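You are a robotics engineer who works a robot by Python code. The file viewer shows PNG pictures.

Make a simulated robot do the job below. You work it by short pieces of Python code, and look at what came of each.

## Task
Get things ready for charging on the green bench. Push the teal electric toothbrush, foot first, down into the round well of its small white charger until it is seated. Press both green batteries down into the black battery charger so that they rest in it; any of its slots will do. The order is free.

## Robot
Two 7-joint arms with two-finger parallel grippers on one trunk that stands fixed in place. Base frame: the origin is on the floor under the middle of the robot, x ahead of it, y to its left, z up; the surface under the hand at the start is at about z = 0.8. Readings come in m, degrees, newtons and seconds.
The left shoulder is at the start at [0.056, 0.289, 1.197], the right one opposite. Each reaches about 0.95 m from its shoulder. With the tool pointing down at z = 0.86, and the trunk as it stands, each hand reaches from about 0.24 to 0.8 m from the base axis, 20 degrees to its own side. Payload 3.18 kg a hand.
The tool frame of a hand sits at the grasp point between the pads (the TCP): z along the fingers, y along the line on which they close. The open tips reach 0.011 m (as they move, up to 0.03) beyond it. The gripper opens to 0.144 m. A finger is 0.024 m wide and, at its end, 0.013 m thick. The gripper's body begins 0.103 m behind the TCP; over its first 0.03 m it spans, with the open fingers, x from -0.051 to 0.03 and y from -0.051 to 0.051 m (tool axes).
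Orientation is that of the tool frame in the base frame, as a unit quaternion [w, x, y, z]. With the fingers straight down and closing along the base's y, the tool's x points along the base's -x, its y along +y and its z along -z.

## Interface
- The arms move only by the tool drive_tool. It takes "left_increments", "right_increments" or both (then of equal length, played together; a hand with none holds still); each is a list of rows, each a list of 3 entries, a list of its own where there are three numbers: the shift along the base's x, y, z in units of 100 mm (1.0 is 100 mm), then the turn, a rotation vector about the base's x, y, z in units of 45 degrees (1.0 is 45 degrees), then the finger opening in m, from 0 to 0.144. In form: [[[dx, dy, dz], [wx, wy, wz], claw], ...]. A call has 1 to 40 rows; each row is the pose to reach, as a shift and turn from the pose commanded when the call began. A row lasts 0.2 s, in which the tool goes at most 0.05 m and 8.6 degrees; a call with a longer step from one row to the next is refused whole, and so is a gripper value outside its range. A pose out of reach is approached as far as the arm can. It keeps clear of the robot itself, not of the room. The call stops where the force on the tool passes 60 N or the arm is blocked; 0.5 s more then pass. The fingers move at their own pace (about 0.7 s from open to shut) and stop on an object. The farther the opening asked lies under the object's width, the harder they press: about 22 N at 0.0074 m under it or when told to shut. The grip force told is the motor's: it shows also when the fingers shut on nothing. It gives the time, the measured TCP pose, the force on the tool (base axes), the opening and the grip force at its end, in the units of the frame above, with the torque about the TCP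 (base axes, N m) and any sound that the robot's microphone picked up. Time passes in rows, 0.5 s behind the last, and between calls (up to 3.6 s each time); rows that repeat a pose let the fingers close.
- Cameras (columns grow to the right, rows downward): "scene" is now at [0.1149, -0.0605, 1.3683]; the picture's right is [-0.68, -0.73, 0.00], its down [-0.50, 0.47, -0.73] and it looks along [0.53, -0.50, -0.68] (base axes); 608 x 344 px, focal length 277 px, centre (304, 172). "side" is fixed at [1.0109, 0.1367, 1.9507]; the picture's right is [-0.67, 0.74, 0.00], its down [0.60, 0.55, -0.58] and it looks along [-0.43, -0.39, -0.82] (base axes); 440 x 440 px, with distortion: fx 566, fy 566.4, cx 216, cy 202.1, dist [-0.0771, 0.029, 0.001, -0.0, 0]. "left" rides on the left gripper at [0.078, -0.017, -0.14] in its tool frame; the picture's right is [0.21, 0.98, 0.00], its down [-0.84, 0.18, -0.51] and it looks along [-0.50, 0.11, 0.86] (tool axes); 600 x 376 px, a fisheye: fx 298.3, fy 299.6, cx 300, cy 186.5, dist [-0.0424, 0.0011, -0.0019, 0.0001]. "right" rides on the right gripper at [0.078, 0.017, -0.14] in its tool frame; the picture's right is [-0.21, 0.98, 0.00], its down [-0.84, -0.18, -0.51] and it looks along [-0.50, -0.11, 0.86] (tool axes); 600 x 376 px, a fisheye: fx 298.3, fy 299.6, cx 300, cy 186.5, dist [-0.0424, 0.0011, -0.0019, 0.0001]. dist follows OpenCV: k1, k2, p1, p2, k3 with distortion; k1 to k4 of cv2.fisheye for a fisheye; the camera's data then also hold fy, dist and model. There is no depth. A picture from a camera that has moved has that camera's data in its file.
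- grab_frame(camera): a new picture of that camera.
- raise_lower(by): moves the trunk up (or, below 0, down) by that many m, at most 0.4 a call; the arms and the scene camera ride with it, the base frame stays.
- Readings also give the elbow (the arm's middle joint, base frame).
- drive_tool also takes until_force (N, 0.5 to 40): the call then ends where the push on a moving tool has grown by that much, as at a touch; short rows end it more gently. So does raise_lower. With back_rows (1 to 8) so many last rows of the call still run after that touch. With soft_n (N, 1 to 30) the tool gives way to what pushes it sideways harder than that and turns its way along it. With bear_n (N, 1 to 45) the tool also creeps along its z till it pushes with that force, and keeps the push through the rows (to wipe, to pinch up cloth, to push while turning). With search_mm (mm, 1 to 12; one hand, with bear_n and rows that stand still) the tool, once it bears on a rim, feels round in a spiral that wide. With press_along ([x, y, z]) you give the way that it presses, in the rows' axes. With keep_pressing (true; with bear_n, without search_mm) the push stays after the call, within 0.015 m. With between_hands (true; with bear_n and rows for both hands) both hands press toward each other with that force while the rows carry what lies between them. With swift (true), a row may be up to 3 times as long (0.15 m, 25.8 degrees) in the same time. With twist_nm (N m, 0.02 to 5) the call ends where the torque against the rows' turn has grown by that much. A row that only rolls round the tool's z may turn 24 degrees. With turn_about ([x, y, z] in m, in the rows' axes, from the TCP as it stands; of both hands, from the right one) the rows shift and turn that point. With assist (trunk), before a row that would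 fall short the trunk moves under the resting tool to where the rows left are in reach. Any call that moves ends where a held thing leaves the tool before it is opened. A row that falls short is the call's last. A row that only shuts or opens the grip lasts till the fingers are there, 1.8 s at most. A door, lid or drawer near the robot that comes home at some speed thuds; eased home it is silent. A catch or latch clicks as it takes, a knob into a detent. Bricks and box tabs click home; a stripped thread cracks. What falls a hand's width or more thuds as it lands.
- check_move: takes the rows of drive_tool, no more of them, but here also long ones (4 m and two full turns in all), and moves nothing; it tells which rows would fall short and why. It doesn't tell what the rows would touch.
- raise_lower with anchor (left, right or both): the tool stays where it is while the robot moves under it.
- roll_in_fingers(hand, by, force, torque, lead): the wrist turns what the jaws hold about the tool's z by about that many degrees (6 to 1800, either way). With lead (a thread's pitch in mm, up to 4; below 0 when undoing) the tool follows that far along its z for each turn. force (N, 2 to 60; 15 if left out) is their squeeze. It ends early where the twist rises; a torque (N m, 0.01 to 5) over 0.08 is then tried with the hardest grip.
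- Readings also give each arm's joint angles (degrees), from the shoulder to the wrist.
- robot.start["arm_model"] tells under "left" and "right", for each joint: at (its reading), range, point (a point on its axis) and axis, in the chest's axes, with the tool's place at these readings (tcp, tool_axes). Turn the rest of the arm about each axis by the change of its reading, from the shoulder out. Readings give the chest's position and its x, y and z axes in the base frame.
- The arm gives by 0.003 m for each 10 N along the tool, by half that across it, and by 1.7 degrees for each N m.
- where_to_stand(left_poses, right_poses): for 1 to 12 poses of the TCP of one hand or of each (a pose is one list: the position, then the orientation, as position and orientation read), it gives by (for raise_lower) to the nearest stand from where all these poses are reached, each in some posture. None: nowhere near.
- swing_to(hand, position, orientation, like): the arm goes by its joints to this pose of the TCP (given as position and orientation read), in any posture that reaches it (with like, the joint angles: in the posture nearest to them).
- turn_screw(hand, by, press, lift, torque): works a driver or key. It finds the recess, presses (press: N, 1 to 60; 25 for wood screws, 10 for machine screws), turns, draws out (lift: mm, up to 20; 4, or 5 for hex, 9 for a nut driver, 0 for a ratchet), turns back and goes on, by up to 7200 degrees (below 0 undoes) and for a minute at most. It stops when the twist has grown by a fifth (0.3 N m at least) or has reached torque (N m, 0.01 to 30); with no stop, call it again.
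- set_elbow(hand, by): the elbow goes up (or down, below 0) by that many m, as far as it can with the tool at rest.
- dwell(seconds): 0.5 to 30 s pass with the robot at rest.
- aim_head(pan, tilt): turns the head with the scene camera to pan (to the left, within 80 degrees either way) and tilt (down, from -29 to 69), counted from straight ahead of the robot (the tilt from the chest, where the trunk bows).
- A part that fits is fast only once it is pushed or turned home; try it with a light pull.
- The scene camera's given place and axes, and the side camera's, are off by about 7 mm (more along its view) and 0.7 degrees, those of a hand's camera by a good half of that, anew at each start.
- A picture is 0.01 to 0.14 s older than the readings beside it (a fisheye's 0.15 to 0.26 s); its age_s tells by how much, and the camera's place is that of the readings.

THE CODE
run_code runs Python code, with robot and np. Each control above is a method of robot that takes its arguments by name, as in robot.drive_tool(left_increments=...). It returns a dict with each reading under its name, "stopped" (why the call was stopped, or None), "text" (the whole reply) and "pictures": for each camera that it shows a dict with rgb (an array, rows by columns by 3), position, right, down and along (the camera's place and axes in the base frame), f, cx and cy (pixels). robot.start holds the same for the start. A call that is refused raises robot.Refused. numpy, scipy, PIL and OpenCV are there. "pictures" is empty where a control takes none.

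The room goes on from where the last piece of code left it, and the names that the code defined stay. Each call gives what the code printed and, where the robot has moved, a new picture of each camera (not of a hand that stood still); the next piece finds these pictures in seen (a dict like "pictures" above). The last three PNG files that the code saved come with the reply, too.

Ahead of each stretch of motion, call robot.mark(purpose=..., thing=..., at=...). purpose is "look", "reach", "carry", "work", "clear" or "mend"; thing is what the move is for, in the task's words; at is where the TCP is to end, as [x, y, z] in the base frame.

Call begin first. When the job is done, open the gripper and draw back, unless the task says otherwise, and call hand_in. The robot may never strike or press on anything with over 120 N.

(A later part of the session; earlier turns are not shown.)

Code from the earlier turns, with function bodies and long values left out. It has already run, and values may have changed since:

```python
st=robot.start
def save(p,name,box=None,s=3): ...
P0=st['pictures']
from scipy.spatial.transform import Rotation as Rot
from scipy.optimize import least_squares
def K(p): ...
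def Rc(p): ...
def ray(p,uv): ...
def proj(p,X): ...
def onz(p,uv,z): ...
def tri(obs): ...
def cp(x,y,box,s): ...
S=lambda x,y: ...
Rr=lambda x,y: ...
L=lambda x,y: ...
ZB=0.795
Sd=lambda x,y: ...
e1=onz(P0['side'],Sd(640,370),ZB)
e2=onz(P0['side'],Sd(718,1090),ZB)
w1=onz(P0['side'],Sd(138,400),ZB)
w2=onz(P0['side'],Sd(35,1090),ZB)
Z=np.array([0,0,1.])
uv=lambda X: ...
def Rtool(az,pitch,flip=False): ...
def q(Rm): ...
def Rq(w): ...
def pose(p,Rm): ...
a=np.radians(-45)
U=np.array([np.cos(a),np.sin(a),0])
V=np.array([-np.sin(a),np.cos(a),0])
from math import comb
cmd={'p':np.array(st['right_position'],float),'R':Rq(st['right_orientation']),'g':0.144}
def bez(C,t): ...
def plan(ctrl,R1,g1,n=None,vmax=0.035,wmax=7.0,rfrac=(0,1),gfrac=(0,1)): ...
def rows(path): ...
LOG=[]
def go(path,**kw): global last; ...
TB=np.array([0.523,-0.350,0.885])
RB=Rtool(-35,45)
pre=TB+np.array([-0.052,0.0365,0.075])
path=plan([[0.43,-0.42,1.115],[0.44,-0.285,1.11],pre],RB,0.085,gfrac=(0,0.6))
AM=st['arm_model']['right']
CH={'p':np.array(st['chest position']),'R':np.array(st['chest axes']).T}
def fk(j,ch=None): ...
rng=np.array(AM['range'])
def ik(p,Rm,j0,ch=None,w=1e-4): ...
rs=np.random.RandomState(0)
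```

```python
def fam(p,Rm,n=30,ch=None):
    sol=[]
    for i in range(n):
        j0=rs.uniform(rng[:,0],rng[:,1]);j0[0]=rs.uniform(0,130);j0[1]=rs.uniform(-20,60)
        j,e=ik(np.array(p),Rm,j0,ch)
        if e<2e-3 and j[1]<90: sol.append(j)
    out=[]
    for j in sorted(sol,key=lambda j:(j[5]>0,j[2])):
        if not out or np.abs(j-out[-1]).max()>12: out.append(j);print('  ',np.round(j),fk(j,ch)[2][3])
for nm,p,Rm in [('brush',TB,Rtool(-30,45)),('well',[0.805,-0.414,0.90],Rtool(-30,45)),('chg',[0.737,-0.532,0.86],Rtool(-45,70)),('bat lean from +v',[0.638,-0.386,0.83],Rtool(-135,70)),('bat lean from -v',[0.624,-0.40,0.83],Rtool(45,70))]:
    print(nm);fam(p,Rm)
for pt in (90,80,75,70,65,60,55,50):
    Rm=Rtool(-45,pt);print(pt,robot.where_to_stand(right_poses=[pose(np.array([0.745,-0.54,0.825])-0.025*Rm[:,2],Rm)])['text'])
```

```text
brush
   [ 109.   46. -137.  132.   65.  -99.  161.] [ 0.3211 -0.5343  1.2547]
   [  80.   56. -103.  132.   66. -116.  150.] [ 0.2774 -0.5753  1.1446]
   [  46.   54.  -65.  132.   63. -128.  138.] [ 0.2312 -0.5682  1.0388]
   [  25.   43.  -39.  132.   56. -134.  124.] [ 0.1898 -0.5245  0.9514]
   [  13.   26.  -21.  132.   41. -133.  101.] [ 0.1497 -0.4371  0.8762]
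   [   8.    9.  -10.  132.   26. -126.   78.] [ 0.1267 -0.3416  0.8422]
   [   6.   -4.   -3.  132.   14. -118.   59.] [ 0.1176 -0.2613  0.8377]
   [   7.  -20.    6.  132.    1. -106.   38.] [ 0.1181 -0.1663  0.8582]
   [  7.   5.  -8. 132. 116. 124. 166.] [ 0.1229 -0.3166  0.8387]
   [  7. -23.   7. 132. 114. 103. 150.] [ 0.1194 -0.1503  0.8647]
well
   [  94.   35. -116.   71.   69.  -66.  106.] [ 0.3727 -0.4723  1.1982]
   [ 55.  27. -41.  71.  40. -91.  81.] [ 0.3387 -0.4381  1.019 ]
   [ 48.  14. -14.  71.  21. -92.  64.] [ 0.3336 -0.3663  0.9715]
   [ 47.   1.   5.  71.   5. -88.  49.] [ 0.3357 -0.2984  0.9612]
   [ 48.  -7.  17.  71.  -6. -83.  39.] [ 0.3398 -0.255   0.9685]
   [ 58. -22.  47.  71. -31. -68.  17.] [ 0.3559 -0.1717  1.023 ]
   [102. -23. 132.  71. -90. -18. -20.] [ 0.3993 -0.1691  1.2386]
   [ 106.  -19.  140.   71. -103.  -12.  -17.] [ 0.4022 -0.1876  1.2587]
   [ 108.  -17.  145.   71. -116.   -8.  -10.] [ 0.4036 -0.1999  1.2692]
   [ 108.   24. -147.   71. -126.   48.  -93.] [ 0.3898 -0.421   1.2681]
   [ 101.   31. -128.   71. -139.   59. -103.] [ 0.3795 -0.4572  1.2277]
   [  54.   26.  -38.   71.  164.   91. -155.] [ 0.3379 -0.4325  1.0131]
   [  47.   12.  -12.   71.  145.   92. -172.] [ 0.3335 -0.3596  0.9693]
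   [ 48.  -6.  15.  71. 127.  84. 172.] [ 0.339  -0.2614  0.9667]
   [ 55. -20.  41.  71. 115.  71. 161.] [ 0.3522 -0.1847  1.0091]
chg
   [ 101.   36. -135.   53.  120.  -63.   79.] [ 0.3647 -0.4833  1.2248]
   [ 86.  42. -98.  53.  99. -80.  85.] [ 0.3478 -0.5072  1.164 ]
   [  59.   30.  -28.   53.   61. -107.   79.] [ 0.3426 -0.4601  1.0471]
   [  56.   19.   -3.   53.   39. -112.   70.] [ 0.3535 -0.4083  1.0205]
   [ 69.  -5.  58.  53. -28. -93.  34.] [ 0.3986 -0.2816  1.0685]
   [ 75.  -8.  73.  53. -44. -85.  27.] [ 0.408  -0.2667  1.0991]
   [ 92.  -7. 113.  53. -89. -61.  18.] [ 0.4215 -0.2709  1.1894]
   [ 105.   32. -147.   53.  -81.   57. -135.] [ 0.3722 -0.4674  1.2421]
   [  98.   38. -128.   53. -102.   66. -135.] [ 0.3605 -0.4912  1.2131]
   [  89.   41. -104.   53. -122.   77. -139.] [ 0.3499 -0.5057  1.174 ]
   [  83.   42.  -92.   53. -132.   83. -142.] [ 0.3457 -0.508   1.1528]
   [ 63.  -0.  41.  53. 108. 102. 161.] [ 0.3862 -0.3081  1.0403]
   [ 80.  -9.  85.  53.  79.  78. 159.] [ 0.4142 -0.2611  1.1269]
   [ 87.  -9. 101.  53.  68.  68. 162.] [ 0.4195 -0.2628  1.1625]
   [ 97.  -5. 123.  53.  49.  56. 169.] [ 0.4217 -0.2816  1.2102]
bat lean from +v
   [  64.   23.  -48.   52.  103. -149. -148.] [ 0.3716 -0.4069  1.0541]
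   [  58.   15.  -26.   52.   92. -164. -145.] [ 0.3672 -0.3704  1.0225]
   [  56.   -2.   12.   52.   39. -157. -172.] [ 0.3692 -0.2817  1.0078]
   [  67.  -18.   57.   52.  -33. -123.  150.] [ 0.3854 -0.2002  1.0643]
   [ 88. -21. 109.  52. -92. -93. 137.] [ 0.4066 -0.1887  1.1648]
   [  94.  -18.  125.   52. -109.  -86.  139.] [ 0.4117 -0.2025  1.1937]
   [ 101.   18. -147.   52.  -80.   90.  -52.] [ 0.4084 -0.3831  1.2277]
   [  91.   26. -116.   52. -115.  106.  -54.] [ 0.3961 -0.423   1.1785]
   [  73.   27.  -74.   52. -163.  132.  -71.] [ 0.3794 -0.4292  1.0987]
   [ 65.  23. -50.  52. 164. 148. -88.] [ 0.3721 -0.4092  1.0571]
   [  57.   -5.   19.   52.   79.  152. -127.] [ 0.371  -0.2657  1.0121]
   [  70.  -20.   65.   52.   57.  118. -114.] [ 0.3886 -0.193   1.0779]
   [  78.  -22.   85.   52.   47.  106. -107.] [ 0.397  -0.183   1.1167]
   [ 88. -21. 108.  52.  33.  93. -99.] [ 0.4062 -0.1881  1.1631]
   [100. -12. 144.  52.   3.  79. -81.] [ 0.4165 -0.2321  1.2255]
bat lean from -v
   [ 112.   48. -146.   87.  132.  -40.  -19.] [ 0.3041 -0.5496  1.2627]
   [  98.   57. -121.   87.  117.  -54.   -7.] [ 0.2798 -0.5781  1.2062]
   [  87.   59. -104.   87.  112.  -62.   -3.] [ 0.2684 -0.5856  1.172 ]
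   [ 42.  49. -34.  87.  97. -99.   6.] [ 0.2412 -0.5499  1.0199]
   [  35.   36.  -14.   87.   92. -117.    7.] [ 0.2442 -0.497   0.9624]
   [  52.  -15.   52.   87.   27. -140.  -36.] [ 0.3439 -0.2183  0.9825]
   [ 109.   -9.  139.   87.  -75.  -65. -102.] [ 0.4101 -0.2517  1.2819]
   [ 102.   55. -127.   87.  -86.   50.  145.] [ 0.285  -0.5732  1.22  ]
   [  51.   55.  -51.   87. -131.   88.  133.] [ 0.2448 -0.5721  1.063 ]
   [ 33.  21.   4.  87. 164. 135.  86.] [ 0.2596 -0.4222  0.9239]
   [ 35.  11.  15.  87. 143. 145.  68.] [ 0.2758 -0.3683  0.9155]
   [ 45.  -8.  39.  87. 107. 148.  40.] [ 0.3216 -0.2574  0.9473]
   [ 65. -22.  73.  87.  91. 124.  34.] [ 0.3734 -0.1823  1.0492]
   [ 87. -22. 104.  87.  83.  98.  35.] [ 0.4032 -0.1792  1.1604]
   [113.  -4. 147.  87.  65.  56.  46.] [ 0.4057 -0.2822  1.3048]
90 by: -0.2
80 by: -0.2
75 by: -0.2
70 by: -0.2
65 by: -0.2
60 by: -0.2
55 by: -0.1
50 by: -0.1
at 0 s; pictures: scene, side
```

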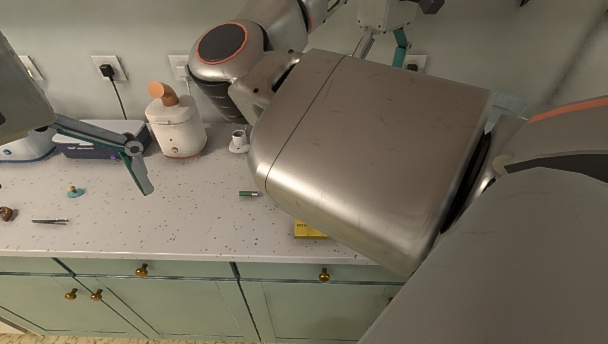

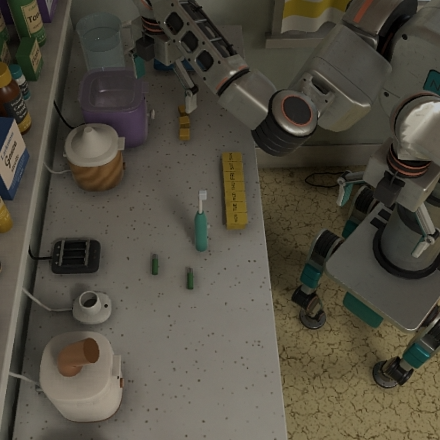

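```python
def chk(wps,g=0.08):
    path=[(np.array(p,float),Rm,g) for p,Rm in wps]
    try: t=robot.check_move(right_increments=rows(path))['text']
    except robot.Refused as e: t='REFUSED '+str(e)
    print(t)
for pt in (90,80,75,70,60):
    Rm=Rtool(-45,pt);print(pt,end=' ')
    chk([([0.6,-0.5,1.05],Rtool(-20,80)),(np.array([0.745,-0.54,0.825])-0.025*Rm[:,2],Rm)])
print('brush variants')
chk([([0.45,-0.54,1.02],Rtool(0,90)),([0.44,-0.42,0.98],Rtool(0,70)),([0.46,-0.33,0.94],Rtool(-20,45)),(TB,Rtool(-20,45))])
chk([([0.5,-0.5,1.1],Rtool(0,80)),([0.55,-0.4,1.1],Rtool(-10,60)),([0.53,-0.35,1.08],Rtool(-20,45)),(TB,Rtool(-20,45))])
chk([([0.45,-0.5,1.1],Rtool(30,70)),([0.48,-0.4,1.1],Rtool(30,45)),([0.52,-0.35,1.08],Rtool(0,45)),(TB,Rtool(-20,45))])
chk([([0.42,-0.5,1.05],Rtool(30,70)),([0.44,-0.42,0.95],Rtool(30,45)),([0.48,-0.35,0.92],Rtool(0,45)),(TB,Rtool(-20,45))])
print('bat')
chk([([0.6,-0.5,1.05],Rtool(20,80)),([0.624,-0.40,0.83],Rtool(45,70)),([0.624,-0.40,0.9],Rtool(45,70)),([0.737,-0.532,0.86],Rtool(-45,70))])
```

```text
90 right hand would fall short: row 1, 2 (row 1: the arm would meet the robot's body; short by 0.073 m and 9.0 degrees; the last pose is in reach with the trunk moved by -0.2 m; with assist the robot looks for a place from which the rows are in reach)
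80 right hand would fall short: row 1, 2 (row 1: the arm would meet the robot's body; short by 0.073 m and 9.0 degrees; another posture of the arm reaches the last pose; with assist the robot looks for a place from which the rows are in reach)
75 right hand would fall short: row 1, 2 (row 1: the arm would meet the robot's body; short by 0.073 m and 9.0 degrees; another posture of the arm reaches the last pose; with assist the robot looks for a place from which the rows are in reach)
70 right hand would fall short: row 1, 2 (row 1: the arm would meet the robot's body; short by 0.073 m and 9.0 degrees; another posture of the arm reaches the last pose; with assist the robot looks for a place from which the rows are in reach)
60 right hand would fall short: row 1, 2 (row 1: the arm would meet the robot's body; short by 0.073 m and 9.0 degrees; another posture of the arm reaches the last pose; with assist the robot looks for a place from which the rows are in reach)
brush variants
right hand would fall short: row 1, 2, 3, 4 (row 1: the arm would meet the robot's body; short by 0.011 m and 0.0 degrees; another posture of the arm reaches the last pose; with assist the robot looks for a place from which the rows are in reach)
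right hand would fall short: row 1, 2, 3, 4 (row 1: the arm would meet the robot's body; short by 0.064 m and 7.0 degrees; another posture of the arm reaches the last pose; with assist the robot looks for a place from which the rows are in reach)
right hand would fall short: row 1, 2, 3, 4 (row 1: the arm would meet the robot's body; short by 0.031 m and 21.0 degrees; another posture of the arm reaches the last pose; with assist the robot looks for a place from which the rows are in reach)
right hand would fall short: row 1, 2, 3, 4 (row 1: the arm would meet the robot's body; short by 0.04 m and 20.0 degrees; another posture of the arm reaches the last pose; with assist the robot looks for a place from which the rows are in reach)
bat
right hand would fall short: row 2, 3, 4 (row 2: the arm would meet the robot's body; short by 0.228 m and 26.0 degrees; another posture of the arm reaches the last pose; with assist the robot looks for a place from which the rows are in reach)
at 0 s; pictures: scene, side
```

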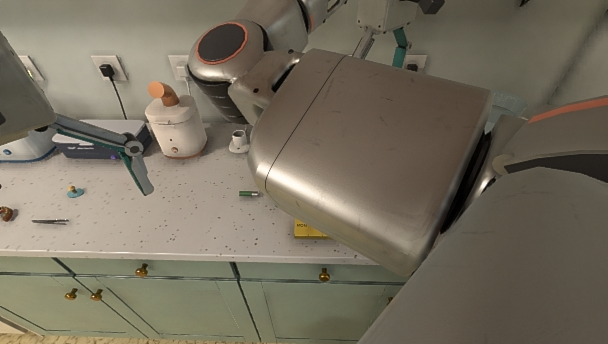

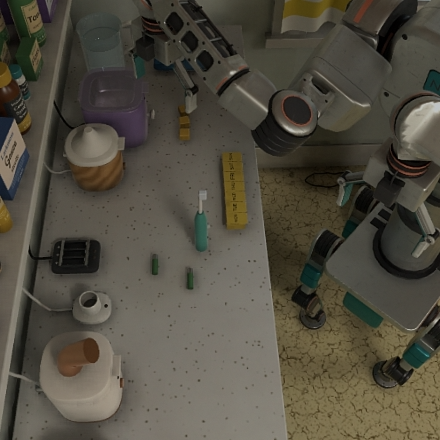

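```python
print('diffuser top',tri([(P0['side'],Sd(224,322)),(P0['right'],cp(400,458,(0,0),2))]))
print('purple clip',tri([(P0['side'],Sd(366,218)),(P0['right'],cp(270,148,(0,0),2))]))
print('plug',tri([(P0['left'],cp(42,885,(0,70),5)),(P0['right'],(306,335))]))
def handpts(p,Rm,g):
    a=[[x,sg*(g/2+y),z] for x in(-.012,.012) for sg in(-1,1) for y in(0,.025) for z in(.02,-.02,-.06)]
    a+=[[x,y,z] for x in(-.051,.03) for y in(-.051,.051) for z in(-.103,-.15)]+[[x,y,z] for x in(.06,.11) for y in(-.01,.045) for z in(-.125,-.17)]
    return p+np.array(a)@Rm.T
j0=np.array(AM['at'])
def sim(p,Rm,like):
    j,e=ik(np.array(p),Rm,np.array(like,float));print(np.round(j),round(e,4))
    for t in np.linspace(0,1,11):
        a,b,pts=fk(j0+(j-j0)*t);H=handpts(a,b,0.144)
        d=np.hypot(np.linalg.norm(H[:,:2]-TB[:2],axis=1),np.maximum(H[:,2]-1.02,0)).min()
        print('   ',a,b[:,2],'elb',pts[3],'brush',round(d,3),'minz',round(H[:,2].min(),3),'umax',round((H@U).max(),3))
    return j
j=sim([0.42,-0.45,0.96],Rtool(30,45,True),[25,25,10,130,130,130,-70])
j=sim([0.43,-0.46,0.96],Rtool(10,45,True),[25,15,10,130,120,130,-50])
```

```text
diffuser top (array([ 0.5406, -0.6961,  0.9652]), [array([0.4, 0.4]), array([-0.7,  0.5])])
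purple clip (array([ 0.3366, -0.7182,  0.9404]), [array([0.9, 0.7]), array([-1.8,  1.5])])
plug (array([ 0.7855, -0.6053,  0.9942]), [array([ 1.5, -5.5]), array([1. , 7.8])])
[   9.   15.   46.  135.  164.  164. -107.] 0.01
    [ 0.4219 -0.5406  1.1069] [-0.0011 -0.0001 -1.    ] elb [ 0.4173 -0.2338  1.2176] brush 0.146 minz 1.087 umax 0.758
    [ 0.4443 -0.5653  1.0668] [ 0.1263 -0.048  -0.9908] elb [ 0.4187 -0.2514  1.1651] brush 0.149 minz 1.038 umax 0.805
    [ 0.4605 -0.5901  1.0367] [ 0.2469 -0.1096 -0.9628] elb [ 0.4117 -0.2689  1.1128] brush 0.176 minz 0.995 umax 0.841
    [ 0.472  -0.6114  1.0165] [ 0.3596 -0.1707 -0.9174] elb [ 0.3963 -0.2865  1.0623] brush 0.208 minz 0.96 umax 0.864
    [ 0.48   -0.6254  1.0048] [ 0.4643 -0.2155 -0.859 ] elb [ 0.3731 -0.3041  1.0148] brush 0.22 minz 0.938 umax 0.875
    [ 0.4855 -0.6286  0.999 ] [ 0.5601 -0.2292 -0.7961] elb [ 0.3426 -0.3216  0.9718] brush 0.228 minz 0.925 umax 0.865
    [ 0.4884 -0.6183  0.9957] [ 0.643  -0.2005 -0.7391] elb [ 0.3058 -0.339   0.9344] brush 0.206 minz 0.922 umax 0.832
    [ 0.4871 -0.5934  0.9912] [ 0.7046 -0.1243 -0.6987] elb [ 0.2637 -0.3562  0.9035] brush 0.168 minz 0.926 umax 0.792
    [ 0.4786 -0.5547  0.983 ] [ 0.7317 -0.0024 -0.6816] elb [ 0.2177 -0.3733  0.88  ] brush 0.112 minz 0.933 umax 0.794
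    [ 0.4591 -0.5048  0.9704] [ 0.7092  0.1555 -0.6876] elb [ 0.169  -0.3901  0.8643] brush 0.076 minz 0.936 umax 0.77
    [ 0.4247 -0.4481  0.9549] [ 0.6237  0.3334 -0.707 ] elb [ 0.1191 -0.4067  0.8568] brush 0.116 minz 0.931 umax 0.717
[  9.  10.  44. 142. 155. 157. -90.] 0.0
    [ 0.4219 -0.5406  1.1069] [-0.0011 -0.0001 -1.    ] elb [ 0.4173 -0.2338  1.2176] brush 0.146 minz 1.087 umax 0.758
    [ 0.4378 -0.5633  1.0676] [ 0.1089 -0.0542 -0.9926] elb [ 0.4184 -0.2482  1.1656] brush 0.149 minz 1.039 umax 0.797
    [ 0.4485 -0.5865  1.0378] [ 0.2131 -0.1251 -0.969 ] elb [ 0.4115 -0.2626  1.1138] brush 0.175 minz 0.997 umax 0.829
    [ 0.4554 -0.6071  1.0176] [ 0.3115 -0.1998 -0.929 ] elb [ 0.3966 -0.277   1.0635] brush 0.205 minz 0.964 umax 0.85
    [ 0.46   -0.6217  1.0057] [ 0.4054 -0.2638 -0.8752] elb [ 0.3742 -0.2914  1.0161] brush 0.215 minz 0.941 umax 0.86
    [ 0.4636 -0.6268  1.0001] [ 0.4958 -0.3026 -0.814 ] elb [ 0.3447 -0.3057  0.9727] brush 0.232 minz 0.927 umax 0.856
    [ 0.4665 -0.6197  0.9976] [ 0.5811 -0.3042 -0.7548] elb [ 0.3089 -0.32    0.9345] brush 0.208 minz 0.924 umax 0.834
    [ 0.4677 -0.5988  0.9946] [ 0.6559 -0.2611 -0.7082] elb [ 0.2679 -0.3342  0.9023] brush 0.186 minz 0.928 umax 0.791
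    [ 0.4646 -0.5639  0.9881] [ 0.7097 -0.1714 -0.6834] elb [ 0.2226 -0.3483  0.8769] brush 0.13 minz 0.934 umax 0.768
    [ 0.4535 -0.5166  0.9764] [ 0.7282 -0.0398 -0.6842] elb [ 0.1742 -0.3623  0.8589] brush 0.081 minz 0.939 umax 0.757
    [ 0.43 -0.46  0.96] [ 0.6964  0.1228 -0.7071] elb [ 0.1241 -0.3761  0.8486] brush 0.088 minz 0.937 umax 0.722
at 0 s; pictures: none, as the robot has not moved
```

```python
print('bench end',uv(onz(P0['side'],Sd(605,65),ZB)),'humid',onz(P0['side'],Sd(190,910),0.95),'jug',onz(P0['side'],Sd(247,70),0.97))
AX=np.array(AM['axis']);AX/=np.linalg.norm(AX,axis=1)[:,None];PT=np.array(AM['point']);AT=np.array(AM['at'])
def fkb(J,ch=None):
    ch=ch or CH;J=np.atleast_2d(J);n=len(J)
    Rm=np.tile(np.eye(3),(n,1,1));t=np.zeros((n,3));pts=[]
    for i in range(7):
        pts.append(Rm@PT[i]+t);k=AX[i];Kx=np.array([[0,-k[2],k[1]],[k[2],0,-k[0]],[-k[1],k[0],0]]);th=np.radians(J[:,i]-AT[i])[:,None,None]
        Ri=np.eye(3)+np.sin(th)*Kx+(1-np.cos(th))*(Kx@Kx)
        t=np.einsum('nij,nj->ni',Rm,PT[i]-Ri@PT[i])+t;Rm=Rm@Ri
    tcp=Rm@np.array(AM['tcp'])+t;Rt=Rm@np.array(AM['tool_axes']).T
    return tcp@ch['R'].T+ch['p'],ch['R']@Rt,np.stack(pts,1)@ch['R'].T+ch['p']
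OBS=[(0.523,-0.35,0.016,0,1.02),(0.54,-0.696,0.06,0,0.97),(0.39,-0.775,0.11,0,0.96),(0.29,-0.89,0.07,0,0.98),(0.92,-0.29,0.09,0,1.02),(0.4187,0,0.11,1.1,1.55),(0.03,0,0.17,0.3,1.55)]
HP=handpts(np.zeros(3),np.eye(3),0.144)
def clear(J):
    p,Rm,pts=fkb(J)
    H=p[:,None]+np.einsum('nij,kj->nki',Rm,HP)
    e,w,s=pts[:,3],pts[:,5],pts[:,1]
    Sx=np.stack([e,(e+s*0.5)/1.5,w,(e+2*w)/3,(2*e+w)/3,(w*2+p)/3],1);r=np.r_[np.zeros(len(HP)),.08,.08,.06,.055,.06,.05]
    A=np.concatenate([H,Sx],1);out=[]
    for x,y,rr,z0,z1 in OBS:
        dh=np.hypot(A[...,0]-x,A[...,1]-y)-rr;dz=np.maximum(A[...,2]-z1,z0-A[...,2])
        out.append((np.hypot(np.maximum(dh,0),np.maximum(dz,0))+np.minimum(np.maximum(dh,dz),0)-r).min(1))
    u=A@U
    out.append((np.hypot(np.maximum(0.46-u,0),np.maximum(A[...,2]-0.83,0))-r).min(1))
    out.append((np.hypot(np.maximum(0.78-u,0),np.maximum(1.22-A[...,2],0))-r).min(1))
    out.append((0.96-u-r).min(1));out.append((A@V+0.68-r).min(1))
    return np.array(out).T,p,Rm
tt=np.linspace(0,1,21)[:,None]
def seg(Ja,Jb):
    c,p,Rm=clear(Ja+(Jb-Ja)*tt)
    dev=np.linalg.norm(p-(p[0]+(p[-1]-p[0])*tt),axis=1).max();sink=min(p[0,2],p[-1,2])-p[:,2].min()
    return c,dev,sink,np.linalg.norm(np.diff(p,axis=0),axis=1).sum(),p,Rm
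print(clear(j0)[0])
from scipy.optimize import minimize
Ppre=np.array([0.435,-0.41,0.95]);Rpre=Rtool(25,40,True)
J2s=[ik(Ppre,Rpre,np.array(l,float)) for l in ([10,30,-10,135,60,-140,-120],[30,60,-40,135,70,-130,-100],[70,80,-90,135,70,-100,-80])]
for j,e in J2s: print(np.round(j),e,clear(j)[0])
```

```text
bench end [ 0.4653 -0.7003  0.795 ] humid [ 0.9253 -0.2865  0.95  ] jug [ 0.2823 -0.9655  0.97  ]
[[0.1316 0.1319 0.1302 0.2351 0.3804 0.0439 0.1173 0.2569 0.0271 0.2022
  0.5113]]
[  -4.   19.   39.  140.  102. -123. -159.] 6.597050968089133e-07 [[0.0827 0.1466 0.1484 0.295  0.3772 0.2518 0.1302 0.0485 0.1778 0.2635
  0.3334]]
[  31.  111.  -60.  140.   34.  -15. -119.] 1.411625154582721e-06 [[0.0827 0.1466 0.1484 0.295  0.3772 0.2518 0.2721 0.098  0.1778 0.2635
  0.1623]]
[  69.  107.  -90.  140.   64.  -26. -149.] 2.6706888499682156e-07 [[0.0827 0.1466 0.1484 0.288  0.3772 0.2518 0.2772 0.098  0.1778 0.2635
  0.1321]]
at 0 s; pictures: none, as the robot has not moved
```

```python
need=np.array([.06,.06,.06,.06,.06,.04,.05,.03,.02,.05,.08])
Rg=Rtool(-25,38,True)
def endcost(J2):
    p,Rm,pts=fkb(J2);p=p[0];Rm=Rm[0]
    ang=np.linalg.norm(Rot.from_matrix(Rm@Rg.T).as_rotvec())
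    return 1.3*np.linalg.norm(p-np.array([0.45,-0.35,0.93]))+0.12*ang+0.02*max(0,J2[5]+40)+0.02*max(0,J2[3]-138)+0.01*max(0,J2[1]-100)+0.01*max(0,abs(J2[4]-60)-60)+0.01*max(0,abs(J2[6]+40)-90)
def segcost(Ja,Jb):
    c,dev,sink,Ln,p,Rm=seg(Ja,Jb)
    rot=np.linalg.norm(Rot.from_matrix(Rm[1:]@Rm[:-1].transpose(0,2,1)).as_rotvec(),axis=1).sum()
    return Ln+0.08*rot+20*np.maximum(need-c.min(0),0).sum()+20*max(0,dev-0.16)+20*max(0,sink-0.03)+0.0008*np.abs(Jb-Ja).max()
import time
lo=rng[:,0]+5;hi=rng[:,1]-5;lo[1]=-12
def cem(f,x0,sg,lo,hi,it=45,n=70):
    m=np.array(x0,float);C=np.diag(np.ones(len(m))*sg**2);best=(1e9,None)
    for k in range(it):
        X=np.clip(rs.multivariate_normal(m,C,n),lo,hi);F=np.array([f(x) for x in X]);o=np.argsort(F)[:n//5]
        if F[o[0]]<best[0]:best=(F[o[0]],X[o[0]])
        D=X[o]-m;C=0.6*C+0.4*D.T@D/len(o);m=X[o].mean(0)
    return best
t0=time.time()
for x0 in ([31,95,-60,135,34,-40,-100],[20,40,-20,120,40,-40,-60]):
    b=cem(lambda x:segcost(j0,x)+endcost(x),x0,25,lo,hi);c,dev,sink,Ln,p,Rm=seg(j0,b[1]);print(b[0],np.round(b[1]),c.min(0),dev,sink,Ln,p[-1],Rm[-1][:,2],time.time()-t0)
```

```text
1.2498736822445684 [165.   9. 142. 137. 107. -40. -24.] [0.1316 0.1181 0.06   0.0958 0.3804 0.0439 0.1086 0.1363 0.0271 0.1492
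 0.3159] 0.11036341753342527 0.029426325239386264 0.30730986249655107 [ 0.26   -0.6459  1.0499] [-0.1668 -0.6427 -0.7477] 2.260382652282715
1.251553896846461 [165.   7. 142. 138. 110. -40. -33.] [0.1316 0.1102 0.0614 0.1073 0.3804 0.0439 0.1008 0.1437 0.0271 0.1472
 0.3206] 0.10918164735587348 0.029570874208933118 0.3077904977963746 [ 0.2553 -0.6401  1.0554] [-0.1839 -0.6478 -0.7393] 4.475697040557861
at 0 s; pictures: none, as the robot has not moved
```

```python
def f2(x):
    A,B=x[:7],x[7:];return segcost(j0,A)+segcost(A,B)+endcost(B)+0.02*max(0,B[2]+20)
res=[]
t0=time.time()
for A0,B0 in [([30,10,30,110,30,70,-20],[31,85,-60,135,34,-50,-80]),([10,10,10,110,30,30,-20],[31,60,-50,135,54,-110,-60]),([60,60,0,110,30,90,-20],[60,85,-80,135,54,-50,-80]),([20,50,0,110,0,70,-20],[40,85,-60,135,34,-50,-80]),([0,20,20,100,60,0,-60],[40,70,-60,135,60,-80,-80]),([50,0,50,100,20,90,0],[10,70,-30,135,30,-50,-60])]:
    b=cem(f2,A0+B0,18,np.r_[lo,lo],np.r_[hi,hi],it=70,n=80);A,B=b[1][:7],b[1][7:];res.append(b)
    print(round(b[0],3),np.round(A),np.round(B),round(time.time()-t0))
    for a_,b_ in((j0,A),(A,B)):
        c,dev,sink,Ln,p,Rm=seg(a_,b_);print('    ',np.round(c.min(0),2),round(dev,3),round(sink,3),round(Ln,3),p[-1],Rm[-1][:,2],Rm[-1][:,0])
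```

```text
1.998 [ 50. -11.   4.  99. -27.  97. -38.] [ 12.  92. -20. 138.  18. -40. -53.] 7
     [0.09 0.13 0.13 0.23 0.3  0.04 0.08 0.08 0.03 0.2  0.45] 0.155 0.0 0.52 [ 0.3706 -0.3076  1.4035] [-0.7286 -0.2419  0.6409] [ 0.6839 -0.204   0.7005]
     [0.06 0.19 0.11 0.17 0.21 0.06 0.08 0.03 0.07 0.22 0.2 ] 0.159 0.0 0.514 [ 0.5678 -0.37    1.0925] [ 0.943   0.2261 -0.244 ] [ 0.3261 -0.4836  0.8123]
2.529 [ 42.  -9.  16. 110. -25. 100. -25.] [ 72.  -0. -20. 138.   0. -97. -79.] 15
     [0.07 0.13 0.13 0.21 0.32 0.04 0.08 0.05 0.03 0.2  0.41] 0.136 0.001 0.442 [ 0.3015 -0.3891  1.3431] [-0.8079 -0.1789  0.5615] [ 0.5886 -0.1972  0.784 ]
     [0.06 0.31 0.33 0.46 0.32 0.05 0.08 0.05 0.12 0.3  0.54] 0.16 0.0 0.43 [ 0.452  -0.2407  1.567 ] [ 0.7218 -0.1931  0.6646] [-0.4941 -0.8162  0.2995]
2.145 [ 63.  24. -10.  85. -29. 140. -48.] [ 14.  45. -20. 138.   5. -40. -95.] 22
     [0.06 0.13 0.13 0.22 0.33 0.04 0.12 0.16 0.02 0.2  0.4 ] 0.159 0.0 0.495 [ 0.3507 -0.412   1.3937] [-0.951  -0.046   0.3056] [0.2882 0.2256 0.9306]
     [0.06 0.19 0.12 0.23 0.21 0.05 0.2  0.03 0.02 0.2  0.32] 0.16 0.0 0.548 [ 0.5779 -0.2248  1.1338] [0.9166 0.3649 0.1632] [ 0.0151 -0.4398  0.898 ]
2.064 [ 71.  15.  -6.  82. -49. 145.   4.] [  5.  97. -20. 138.   2. -40. -63.] 30
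     [0.06 0.13 0.13 0.23 0.35 0.04 0.12 0.19 0.03 0.2  0.4 ] 0.158 0.0 0.528 [ 0.3403 -0.3465  1.4151] [-0.9877  0.0859  0.1303] [0.1299 0.915  0.382 ]
     [0.06 0.17 0.09 0.17 0.21 0.08 0.18 0.12 0.02 0.2  0.2 ] 0.157 0.0 0.547 [ 0.563  -0.3835  1.0773] [ 0.9532  0.205  -0.2222] [ 0.2392 -0.0619  0.969 ]
2.291 [ 81.  -4.  12.  70. -28. 103.  11.] [ 35.  86. -21. 137.  20. -40. -83.] 37
     [0.1  0.13 0.13 0.23 0.35 0.04 0.12 0.25 0.02 0.2  0.44] 0.148 0.0 0.592 [ 0.4154 -0.3751  1.5659] [-0.8082 -0.224   0.5447] [0.3585 0.5466 0.7568]
     [0.06 0.17 0.1  0.17 0.34 0.08 0.13 0.16 0.02 0.2  0.21] 0.159 0.0 0.453 [ 0.5772 -0.3543  1.2821] [0.9575 0.257  0.1309] [-0.1024 -0.1213  0.9873]
1.986 [ 50. -10.   4. 100. -43. 117. -26.] [  8.  99. -20. 138.   6. -40. -47.] 45
     [0.09 0.13 0.13 0.23 0.3  0.04 0.08 0.08 0.03 0.2  0.44] 0.142 0.0 0.5 [ 0.3274 -0.2753  1.3592] [-0.889  -0.0979  0.4474] [0.4351 0.1241 0.8918]
     [0.06 0.18 0.11 0.17 0.22 0.04 0.08 0.03 0.08 0.2  0.2 ] 0.159 0.0 0.522 [ 0.5658 -0.3904  1.0978] [ 0.957   0.1874 -0.2213] [ 0.2763 -0.3578  0.892 ]
at 0 s; pictures: none, as the robot has not moved
```

```python
def ik3(p,Rm,j3,j0_,ch=None):
    j=np.array(j0_,float);j[2]=j3;idx=[0,1,3,4,5,6]
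    for it in range(60):
        J=np.tile(j,(7,1))
        for k,i in enumerate(idx):J[k+1,i]+=0.01
        a,b,_=fkb(J,ch);E=np.c_[a-p,0.3*Rot.from_matrix(b@Rm.T).as_rotvec()]
        if np.linalg.norm(E[0])<1e-4:return j
        Jc=((E[1:]-E[0])/0.01).T;d=-np.linalg.solve(Jc.T@Jc+1e-8*np.eye(6),Jc.T@E[0]);j[idx]+=d*min(1,15/np.abs(d).max())
    return None
def scan(nm,p,Rm,ch=None):
    print(nm)
    for j3 in range(-75,61,15):
        j=ik3(np.array(p),Rm,j3,[45,10,0,80,130,120,0],ch)
        if j is not None:
            j[6]=(j[6]+180)%360-180
            if np.all(j>rng[:,0]) and np.all(j<rng[:,1]) and j[5]>0:print('   ',np.round(j),fkb(j,ch)[2][0,3])
B1=np.array([0.631,-0.393,0.802]);B2=np.array([0.605,-0.313,0.802]);CG=np.array([0.76,-0.526,0.825])
for dz in (0,0.09):
    ch={'p':CH['p']+[0,0,dz],'R':CH['R']};print('==== trunk',dz)
    scan('brush',TB,Rg,ch);scan('well',[0.805,-0.414,0.9],Rg,ch)
    for nm,X,az in(('b1',B1,-135),('b2',B2,-135),('b2 up',B2+0.05*Z,-135),('b2',B2,45),('chg',CG,-45)):
        Rm=Rtool(az,72,True);scan(nm+str(az),X-0.022*Rm[:,2],Rm,ch)
print([(a_,round(np.linalg.norm(np.subtract(*fkb([45,0,0,a_,0,0,0])[2][0,[1,5]])),3)) for a_ in (2,10,20,30,40,50,60)])
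```

```text
==== trunk 0
brush
    [ 50.  58. -75. 135. 148. 119.  55.] [ 0.2244 -0.5815  1.0565]
    [ 37.  55. -60. 135. 143. 121.  46.] [ 0.2015 -0.5714  1.0162]
    [ 24.  49. -45. 135. 138. 121.  35.] [ 0.1738 -0.5491  0.9687]
    [ 12.  38. -30. 135. 132. 120.  21.] [ 0.1385 -0.5014  0.9112]
    [  4.  19. -15. 135. 126. 113.   3.] [ 0.0979 -0.4005  0.8515]
    [ -0.  -9.   0. 135. 125.  98. -17.] [ 0.0765 -0.2347  0.8361]
well
    [ 46.  25. -30.  77. 159.  83.  23.] [ 0.3126 -0.4294  0.9773]
    [ 42.  16. -15.  77. 150.  83.  12.] [ 0.3092 -0.3806  0.9493]
    [ 41.   5.   0.  77. 142.  80.   0.] [ 0.3101 -0.321   0.9357]
    [ 42.  -6.  15.  77. 134.  75. -10.] [ 0.316  -0.2594  0.9412]
    [ 46. -16.  30.  77. 128.  68. -19.] [ 0.3256 -0.2057  0.964 ]
b1-135
    [ 61.  24. -45.  55. 160. 148.  91.] [ 0.3635 -0.4136  1.0426]
    [ 57.  18. -30.  55. 136. 158.  75.] [ 0.3603 -0.3877  1.0194]
    [ 54.  -3.  15.  55.  84. 154.  53.] [ 0.3637 -0.2782  0.9992]
    [ 57. -10.  30.  55.  76. 143.  56.] [ 0.3692 -0.2432  1.0132]
    [ 61. -15.  45.  55.  70. 131.  59.] [ 0.3759 -0.2149  1.0352]
    [ 67. -19.  60.  55.  63. 120.  63.] [ 0.3831 -0.1946  1.0625]
b2-135
    [ 53. -20.  30.  65.  66. 148.  52.] [ 0.3423 -0.1763  0.9988]
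b2 up-135
    [ 56. -21.  30.  68.  51. 162.  37.] [ 0.3517 -0.1701  1.017 ]
b245
    [ 30.  14.   0.  96. 152. 143. -93.] [ 0.2499 -0.3742  0.8988]
    [  32.   -2.   15.   96.  121.  154. -120.] [ 0.2645 -0.2853  0.8964]
    [  37.  -15.   30.   96.  103.  152. -135.] [ 0.2851 -0.2084  0.9233]
chg-45
    [ 62.  21. -15.  41. 160. 104.   5.] [ 0.3685 -0.4144  1.0536]
    [ 61.  16.   0.  41. 146. 105.  -1.] [ 0.3738 -0.3903  1.0466]
    [ 62.  11.  15.  41. 132. 103.  -6.] [ 0.3808 -0.3649  1.0465]
    [ 64.   6.  30.  41. 119. 100. -10.] [ 0.3888 -0.3406  1.0537]
    [ 67.   1.  45.  41. 106.  95. -13.] [ 0.397  -0.3197  1.0676]
    [ 72.  -2.  60.  41.  95.  89. -14.] [ 0.4047 -0.3038  1.0867]
==== trunk 0.09
brush
    [ 38.  54. -75. 125. 142. 108.  64.] [ 0.2039 -0.5671  1.1014]
    [ 26.  51. -60. 125. 139. 107.  55.] [ 0.1721 -0.5557  1.0656]
    [ 14.  45. -45. 125. 136. 104.  46.] [ 0.1351 -0.5311  1.0249]
    [  3.  34. -30. 125. 133. 100.  34.] [ 0.0914 -0.4819  0.9787]
    [ -5.  17. -15. 125. 131.  91.  18.] [ 0.0469 -0.3883  0.9355]
    [ -8.  -6.   0. 125. 133.  78.  -1.] [ 0.0269 -0.2477  0.9251]
well
    [ 42.  22. -30.  68. 158.  70.  31.] [ 0.2984 -0.4108  1.0415]
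    [ 38.  14. -15.  68. 151.  68.  21.] [ 0.2924 -0.3683  1.0193]
    [ 37.   5.   0.  68. 144.  65.  10.] [ 0.2917 -0.318   1.0087]
    [ 38.  -5.  15.  68. 138.  60.  -0.] [ 0.2971 -0.2664  1.0127]
    [ 42. -13.  30.  68. 133.  55. -10.] [ 0.3076 -0.2207  1.0303]
    [ 47. -20.  45.  68. 130.  48. -19.] [ 0.3213 -0.1851  1.0573]
b1-135
    [ 54.  15. -30.  43. 154. 130.  95.] [ 0.3562 -0.3657  1.0923]
    [ 52.  10. -15.  43. 136. 133.  87.] [ 0.3539 -0.3416  1.0811]
    [ 52.   4.   0.  43. 120. 132.  81.] [ 0.3541 -0.3146  1.0763]
    [ 52.  -2.  15.  43. 106. 129.  78.] [ 0.3569 -0.2872  1.0786]
    [ 54.  -7.  30.  43.  94. 123.  76.] [ 0.3619 -0.2621  1.0879]
    [ 58. -11.  45.  43.  83. 116.  76.] [ 0.3687 -0.2412  1.1029]
    [ 62. -14.  60.  43.  73. 109.  78.] [ 0.3766 -0.2258  1.1222]
b2-135
    [ 53.  16. -45.  55. 164. 137. 106.] [ 0.3482 -0.3686  1.0815]
    [ 49.  11. -30.  55. 143. 144.  94.] [ 0.3387 -0.3404  1.0604]
    [ 46.   4. -15.  55. 123. 147.  83.] [ 0.3316 -0.3054  1.0469]
    [ 45.  -3.   0.  55. 107. 145.  76.] [ 0.328  -0.2667  1.0432]
    [ 46. -11.  15.  55.  95. 138.  73.] [ 0.3284 -0.2286  1.0502]
    [ 49. -17.  30.  55.  85. 129.  73.] [ 0.3323 -0.1951  1.0662]
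    [ 53. -23.  45.  55.  77. 120.  75.] [ 0.3391 -0.1688  1.0887]
b2 up-135
    [ 55.  18. -45.  61. 157. 150.  98.] [ 0.3534 -0.3825  1.0953]
    [ 50.  12. -30.  61. 129. 163.  79.] [ 0.3443 -0.3507  1.0702]
    [ 47. -12.  15.  61.  81. 153.  58.] [ 0.3331 -0.2214  1.0578]
    [ 50. -19.  30.  61.  75. 140.  62.] [ 0.3364 -0.1833  1.077 ]
b245
    [ 24.  12.   0.  89. 163. 121. -84.] [ 0.2209 -0.3647  0.9695]
    [  26.   -2.   15.   89.  142.  128. -102.] [ 0.233  -0.2871  0.9669]
    [  31.  -14.   30.   89.  126.  128. -116.] [ 0.2543 -0.2189  0.9877]
    [  38.  -23.   45.   89.  115.  123. -125.] [ 0.2791 -0.169   1.023 ]
chg-45
    [ 62.  15.   0.  24. 154.  83.   9.] [ 0.3784 -0.3834  1.1417]
    [ 63.  12.  15.  24. 140.  83.   6.] [ 0.3814 -0.3725  1.1417]
    [ 64.   9.  30.  24. 127.  81.   3.] [ 0.3851 -0.3622  1.1446]
    [ 66.   7.  45.  24. 113.  78.   1.] [ 0.3894 -0.3532  1.1503]
    [ 68.   5.  60.  24. 100.  75.   0.] [ 0.3937 -0.3461  1.1581]
[(2, np.float64(0.701)), (10, np.float64(0.703)), (20, np.float64(0.7)), (30, np.float64(0.692)), (40, np.float64(0.679)), (50, np.float64(0.661)), (60, np.float64(0.638))]
at 0 s; pictures: none, as the robot has not moved
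```

```python
res2=[]
t0=time.time()
for A0,B0 in [([30,0,30,125,80,80,-20],[40,70,-60,135,80,-70,-60]),([10,0,20,125,100,60,-20],[30,60,-50,135,80,-80,-60]),([20,-5,30,130,120,90,-40],[20,40,-30,135,80,-60,-40]),([0,0,10,120,90,10,-20],[40,60,-60,135,70,-100,-60]),([-10,10,10,125,60,20,0],[30,60,-50,135,60,-100,-60]),([30,0,50,135,90,130,-30],[-10,20,-20,130,70,-40,-30])]:
    b=cem(f2,A0+B0,9,np.r_[lo,lo],np.r_[hi,hi],it=70,n=80);A,B=b[1][:7],b[1][7:];res2.append(b)
    print(round(b[0],3),np.round(A),np.round(B),round(time.time()-t0))
    for a_,b_ in((j0,A),(A,B)):
        c,dev,sink,Ln,p,Rm=seg(a_,b_);print('    ',np.round(c.min(0),2),round(dev,3),round(sink,3),round(Ln,3),p[-1],Rm[-1][:,2],Rm[-1][:,0])
def endcost2(J2):
    p,Rm,pts=fkb(J2);p=p[0];Rm=Rm[0]
    ang=np.linalg.norm(Rot.from_matrix(Rm@Rg.T).as_rotvec())
    return 1.6*np.linalg.norm(p-np.array([0.45,-0.33,0.93]))+0.15*ang+0.02*max(0,J2[3]-139)+0.01*max(0,J2[4]-148)+0.01*max(0,J2[5]-140)+0.01*max(0,10-J2[1])
CH0=dict(CH)
for dz in (0,0.09):
    CH={'p':CH0['p']+[0,0,dz],'R':CH0['R']}
    for k in range(2):
        b=cem(lambda x:segcost(j0,x)+endcost2(x),[15,20,-10,135,125,115,0],12,lo,hi);c,dev,sink,Ln,p,Rm=seg(j0,b[1]);print(dz,round(b[0],3),np.round(b[1]),np.round(c.min(0),3),round(dev,3),round(sink,3),round(Ln,3),p[-1],Rm[-1][:,2],Rm[-1][:,0])
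CH=CH0
```

```text
2.103 [ 43.  -9.  -9. 106.  26.  80.  20.] [ 37.  83. -20. 120. 119. -40. -78.] 7
     [0.08 0.13 0.13 0.22 0.32 0.04 0.07 0.06 0.02 0.2  0.45] 0.16 0.0 0.478 [ 0.4807 -0.3793  1.3732] [-0.1491 -0.7551  0.6385] [-0.0449  0.6502  0.7584]
     [0.06 0.2  0.09 0.17 0.27 0.04 0.07 0.03 0.02 0.2  0.22] 0.159 0.0 0.424 [ 0.5749 -0.3332  1.1892] [ 0.7005  0.6508 -0.2928] [ 0.5816 -0.7584 -0.2941]
2.378 [  40.  -12.   20.  127.   48.   54. -108.] [  11.    8.  -13.  138.    0.  -41. -118.] 15
     [0.09 0.13 0.13 0.2  0.36 0.04 0.06 0.06 0.03 0.2  0.38] 0.137 0.004 0.401 [ 0.3632 -0.5688  1.3398] [-0.2303 -0.8443  0.4839] [ 0.7239 -0.481  -0.4946]
     [0.1  0.28 0.3  0.36 0.23 0.05 0.06 0.03 0.07 0.25 0.46] 0.152 0.0 0.574 [ 0.5784 -0.2099  1.1889] [0.921  0.1445 0.3617] [-0.2013 -0.6184  0.7597]
2.589 [ 45.  -9.  -8. 120.  80.  72. -38.] [ 33.  59. -20. 108. 120. -40. -74.] 22
     [0.09 0.13 0.13 0.23 0.35 0.04 0.07 0.06 0.   0.13 0.48] 0.16 0.0 0.474 [ 0.5604 -0.4081  1.3688] [ 0.4579 -0.7962  0.3954] [0.3304 0.5654 0.7558]
     [0.06 0.18 0.09 0.17 0.2  0.04 0.07 0.03 0.02 0.2  0.31] 0.16 0.0 0.46 [ 0.6384 -0.2824  1.1339] [ 0.6416  0.7608 -0.0978] [ 0.5092 -0.5179 -0.6874]
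2.736 [ 84. -11.  46. 138. -24.   5.  15.] [  62.   36.  -20.  138.    3. -147.  -47.] 29
     [0.12 0.13 0.13 0.21 0.36 0.04 0.12 0.25 0.03 0.2  0.25] 0.16 0.0 0.614 [ 0.0999 -0.6052  1.5006] [-0.6193 -0.5663  0.5438] [ 0.781  -0.5149  0.3534]
     [0.06 0.17 0.13 0.26 0.35 0.05 0.12 0.16 0.06 0.24 0.25] 0.159 0.0 0.505 [ 0.4022 -0.5206  1.4127] [ 0.2822 -0.917   0.2822] [-0.9193 -0.1744  0.3527]
2.436 [-38.   6.  -4. 130.  23.  89. -13.] [-11.  10.  -3. 139.  16. -40. -70.] 35
     [0.06 0.13 0.1  0.15 0.35 0.04 0.05 0.02 0.03 0.2  0.26] 0.159 0.0 0.413 [ 0.2706 -0.4543  1.0317] [ 0.342  -0.6728  0.6561] [0.8894 0.4571 0.0052]
     [0.07 0.22 0.15 0.29 0.26 0.09 0.08 0.06 0.21 0.35 0.26] 0.099 0.0 0.39 [ 0.5452 -0.2567  1.0147] [0.9881 0.1524 0.0213] [ 0.1538 -0.9824 -0.1064]
2.043 [ 32.  -8.  -9.  93.  -2. 104. -39.] [-10.  20. -17. 137.  14. -42. -29.] 42
     [0.06 0.13 0.13 0.23 0.23 0.04 0.05 0.05 0.02 0.2  0.48] 0.155 0.0 0.427 [ 0.4783 -0.3299  1.2477] [-0.3036 -0.6092  0.7326] [0.8855 0.1034 0.453 ]
     [0.06 0.32 0.32 0.41 0.23 0.04 0.05 0.04 0.12 0.3  0.32] 0.134 0.0 0.455 [ 0.5218 -0.1681  0.9525] [ 0.9238  0.3606 -0.1286] [ 0.221  -0.7766 -0.59  ]
0 0.961 [ 24.  -4.   5. 139.  77. 140. -31.] [0.06  0.13  0.124 0.217 0.295 0.044 0.057 0.03  0.027 0.153 0.487] 0.086 0.0 0.197 [ 0.4725 -0.4761  1.0364] [ 0.4452 -0.6867 -0.5747] [ 0.1444 -0.5784  0.8029]
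0 0.96 [ 24.  -4.   4. 139.  77. 140. -30.] [0.06  0.13  0.126 0.217 0.292 0.044 0.057 0.03  0.027 0.152 0.487] 0.087 0.0 0.201 [ 0.4749 -0.4724  1.0378] [ 0.4539 -0.6853 -0.5695] [ 0.1385 -0.5772  0.8048]
0.09 0.995 [ -6.  10. -26. 139.  55. 140.  28.] [0.06  0.21  0.177 0.265 0.374 0.044 0.069 0.077 0.02  0.2   0.385] 0.142 0.0 0.355 [ 0.3715 -0.4091  1.013 ] [ 0.3613 -0.8599 -0.3608] [-0.2673 -0.4662  0.8434]
0.09 0.995 [ -5.  10. -26. 137.  55. 140.  36.] [0.06  0.206 0.176 0.266 0.369 0.044 0.071 0.076 0.02  0.2   0.392] 0.145 0.0 0.359 [ 0.3824 -0.4062  1.0135] [ 0.3662 -0.8636 -0.3467] [-0.3854 -0.4799  0.7881]
at 0 s; pictures: none, as the robot has not moved
```

```python
def swing_cands(ch):
    global CH
    old=CH;CH=ch;out=[]
    for az in (-40,-30,-20,-10):
      for pt in (35,40):
        for back in (0.06,0.08,0.1):
          for up in (0.03,0.06,0.09):
            for side in (0,-0.02):
              for j3 in (-30,-15,0):
                Rm=Rtool(az,pt,True);h=Rtool(az,0)[:,2];p=TB-back*h+up*Z+side*np.cross(Z,h)
                j=ik3(p,Rm,j3,[5,15,0,135,120,110,0],ch)
                if j is None or j[3]>140 or j[4]>155 or j[1]<0:continue
                c,dev,sink,Ln,_,_=seg(j0,j);out.append((c.min(0)[0],az,pt,back,up,side,j,c.min(0),dev,sink,Ln))
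    CH=old;return sorted(out,key=lambda o:-o[0])
o=swing_cands({'p':CH0['p']+[0,0,0.09],'R':CH0['R']})
for x in o[:25]:print(x[1:6],np.round(x[6]),np.round(x[7][[0,1,6,7]],3),np.round(x[8:],3))
```

```text
(-40, 40, 0.06, 0.09, 0) [  9.  15. -30. 135.  89. 145.  -4.] [0.043 0.192 0.101 0.064] [0.219 0.    0.533]
(-40, 40, 0.06, 0.06, 0) [  5.  16. -30. 132.  96. 135.   6.] [0.042 0.175 0.099 0.064] [0.23  0.    0.561]
(-30, 40, 0.06, 0.06, 0) [  3.  26. -30. 137. 113. 127.  13.] [0.04  0.162 0.117 0.061] [0.267 0.    0.642]
(-40, 35, 0.06, 0.09, 0) [  5.  13. -30. 134.  91. 133.   4.] [0.04  0.188 0.087 0.069] [0.216 0.    0.525]
(-40, 40, 0.06, 0.03, 0) [  2.  16. -30. 129. 101. 127.  15.] [0.039 0.159 0.098 0.063] [0.241 0.    0.59 ]
(-40, 40, 0.08, 0.09, 0) [  5.  11. -30. 136.  86. 143.  -6.] [0.037 0.199 0.08  0.072] [0.207 0.    0.509]
(-30, 35, 0.06, 0.06, 0) [ -1.  24. -30. 137. 110. 118.  18.] [0.035 0.159 0.111 0.06 ] [0.264 0.    0.635]
(-40, 35, 0.06, 0.06, 0) [  2.  13. -30. 131.  95. 125.  12.] [0.035 0.172 0.087 0.069] [0.227 0.    0.553]
(-40, 35, 0.06, 0.03, 0) [ -1.  14. -30. 128.  99. 118.  20.] [0.034 0.156 0.087 0.064] [0.238 0.    0.582]
(-40, 40, 0.08, 0.06, 0) [  2.  12. -30. 134.  92. 134.   5.] [0.033 0.182 0.081 0.071] [0.219 0.    0.539]
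(-20, 40, 0.06, 0.03, 0) [ -2.  38. -30. 138. 132. 107.  29.] [0.032 0.137 0.117 0.063] [0.323 0.    0.784]
(-30, 40, 0.06, 0.03, 0) [ -0.  26. -30. 134. 116. 118.  20.] [0.032 0.145 0.117 0.06 ] [0.277 0.    0.668]
(-40, 35, 0.08, 0.09, 0) [  1.   8. -30. 136.  88. 129.   3.] [0.031 0.195 0.065 0.079] [0.204 0.    0.502]
(-30, 40, 0.08, 0.06, 0) [ -0.  23. -30. 139. 109. 127.  11.] [0.031 0.167 0.105 0.061] [0.256 0.    0.618]
(-10, 40, 0.06, 0.03, 0) [ -4.  52. -30. 139. 147.  91.  39.] [0.031 0.139 0.117 0.063] [0.378 0.    0.935]
(-40, 40, 0.08, 0.03, 0) [ -1.  12. -30. 130.  97. 126.  13.] [0.029 0.166 0.081 0.063] [0.231 0.    0.57 ]
(-10, 35, 0.06, 0.03, 0) [ -8.  51. -30. 139. 141.  86.  43.] [0.029 0.136 0.117 0.064] [0.377 0.    0.933]
(-40, 40, 0.06, 0.06, -0.02) [  4.  20. -30. 135.  98. 137.   8.] [0.028 0.171 0.114 0.061] [0.236 0.    0.57 ]
(-40, 35, 0.08, 0.06, 0) [ -2.   9. -30. 133.  92. 122.  11.] [0.027 0.179 0.068 0.077] [0.217 0.    0.533]
(-30, 35, 0.06, 0.03, 0) [ -4.  24. -30. 133. 113. 110.  25.] [0.027 0.142 0.111 0.06 ] [0.274 0.    0.661]
(-40, 40, 0.06, 0.09, -0.02) [  8.  20. -30. 138.  91. 148.  -3.] [0.026 0.189 0.116 0.061] [0.225 0.    0.542]
(-20, 35, 0.06, 0.03, 0) [ -6.  37. -30. 137. 127. 100.  32.] [0.026 0.134 0.117 0.064] [0.322 0.    0.779]
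(-40, 40, 0.06, 0.03, -0.02) [  1.  20. -30. 131. 103. 128.  17.] [0.025 0.154 0.111 0.062] [0.246 0.    0.598]
(-40, 40, 0.1, 0.06, 0) [ -2.   7. -30. 135.  89. 130.   4.] [0.025 0.187 0.058 0.081] [0.207 0.    0.518]
(-40, 35, 0.08, 0.03, 0) [ -4.  10. -30. 129.  96. 116.  19.] [0.024 0.164 0.067 0.064] [0.229 0.    0.565]
at 0 s; pictures: none, as the robot has not moved
```

```python
def swing_cands(ch):
    global CH
    old=CH;CH=ch;out=[]
    for az in (-55,-45,-35):
      for pt in (25,30,35):
        for back in (0.05,0.07):
          for up in (0.12,0.15,0.18):
              for j3 in (-50,-40,-30):
                Rm=Rtool(az,pt,True);h=Rtool(az,0)[:,2];p=TB-back*h+up*Z
                j=ik3(p,Rm,j3,[15,15,0,135,100,130,0],ch)
                if j is None or j[3]>140 or j[4]>155 or j[1]<5 or j[5]>150:continue
                c,dev,sink,Ln,_,_=seg(j0,j);out.append((c.min(0)[0],az,pt,back,up,0,j,c.min(0),dev,sink,Ln))
    CH=old;return sorted(out,key=lambda o:-o[0])
o=swing_cands({'p':CH0['p']+[0,0,0.09],'R':CH0['R']})
for x in o[:30]:print(x[1:6],np.round(x[6]),np.round(x[7][[0,1,5,6,7]],3),np.round(x[8:],3))
```

```text
(-45, 30, 0.05, 0.18, 0) [ 15.   6. -30. 136.  68. 149. -21.] [0.07  0.216 0.012 0.069 0.079] [0.174 0.    0.429]
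(-45, 25, 0.07, 0.15, 0) [ 12.  13. -40. 134.  65. 149.  -8.] [0.062 0.216 0.003 0.085 0.067] [0.205 0.    0.507]
(-35, 25, 0.07, 0.12, 0) [ 15.  32. -50. 139.  82. 148.   9.] [0.059 0.216 0.041 0.077 0.071] [0.275 0.    0.674]
(-35, 25, 0.05, 0.12, 0) [ 18.  35. -50. 138.  88. 146.  13.] [0.058 0.216 0.044 0.097 0.083] [0.287 0.    0.702]
(-45, 30, 0.05, 0.15, 0) [ 11.   7. -30. 134.  75. 140.  -9.] [0.053 0.216 0.012 0.068 0.078] [0.184 0.    0.452]
(-35, 30, 0.05, 0.12, 0) [ 13.  29. -40. 139.  93. 143.   7.] [0.053 0.21  0.044 0.107 0.065] [0.261 0.    0.631]
(-45, 25, 0.05, 0.12, 0) [ 12.  18. -40. 131.  75. 144.   4.] [0.052 0.216 0.009 0.104 0.062] [0.226 0.    0.552]
(-35, 25, 0.05, 0.12, 0) [  9.  27. -40. 138.  92. 133.  13.] [0.05  0.206 0.044 0.097 0.062] [0.258 0.    0.624]
(-45, 25, 0.07, 0.12, 0) [  9.  14. -40. 132.  72. 141.   3.] [0.049 0.216 0.002 0.081 0.067] [0.216 0.    0.531]
(-45, 35, 0.05, 0.12, 0) [ 11.  10. -30. 133.  78. 146.  -8.] [0.045 0.209 0.016 0.082 0.071] [0.196 0.    0.481]
(-35, 25, 0.07, 0.12, 0) [  6.  24. -40. 139.  88. 132.  11.] [0.045 0.212 0.044 0.077 0.06 ] [0.247 0.    0.598]
(-45, 35, 0.07, 0.12, 0) [  8.   5. -30. 134.  76. 142.  -8.] [0.045 0.216 0.01  0.058 0.083] [0.185 0.    0.46 ]
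(-45, 30, 0.05, 0.12, 0) [  7.   8. -30. 132.  81. 133.   1.] [0.043 0.205 0.012 0.068 0.077] [0.195 0.    0.477]
(-35, 35, 0.05, 0.12, 0) [  9.  20. -30. 139.  95. 140.  -2.] [0.042 0.196 0.044 0.117 0.061] [0.228 0.    0.547]
(-45, 25, 0.05, 0.12, 0) [  3.   6. -30. 131.  82. 121.   9.] [0.04  0.203 0.009 0.058 0.082] [0.196 0.    0.477]
(-35, 30, 0.05, 0.12, 0) [  4.  18. -30. 139.  96. 127.   5.] [0.039 0.193 0.044 0.105 0.063] [0.227 0.    0.542]
(-35, 25, 0.05, 0.12, 0) [  0.  16. -30. 138.  95. 117.  12.] [0.036 0.191 0.044 0.092 0.066] [0.228 0.    0.544]
(-35, 25, 0.07, 0.12, 0) [ -4.  11. -30. 139.  92. 113.  11.] [0.033 0.197 0.044 0.066 0.074] [0.217 0.    0.52 ]
at 0 s; pictures: none, as the robot has not moved
```

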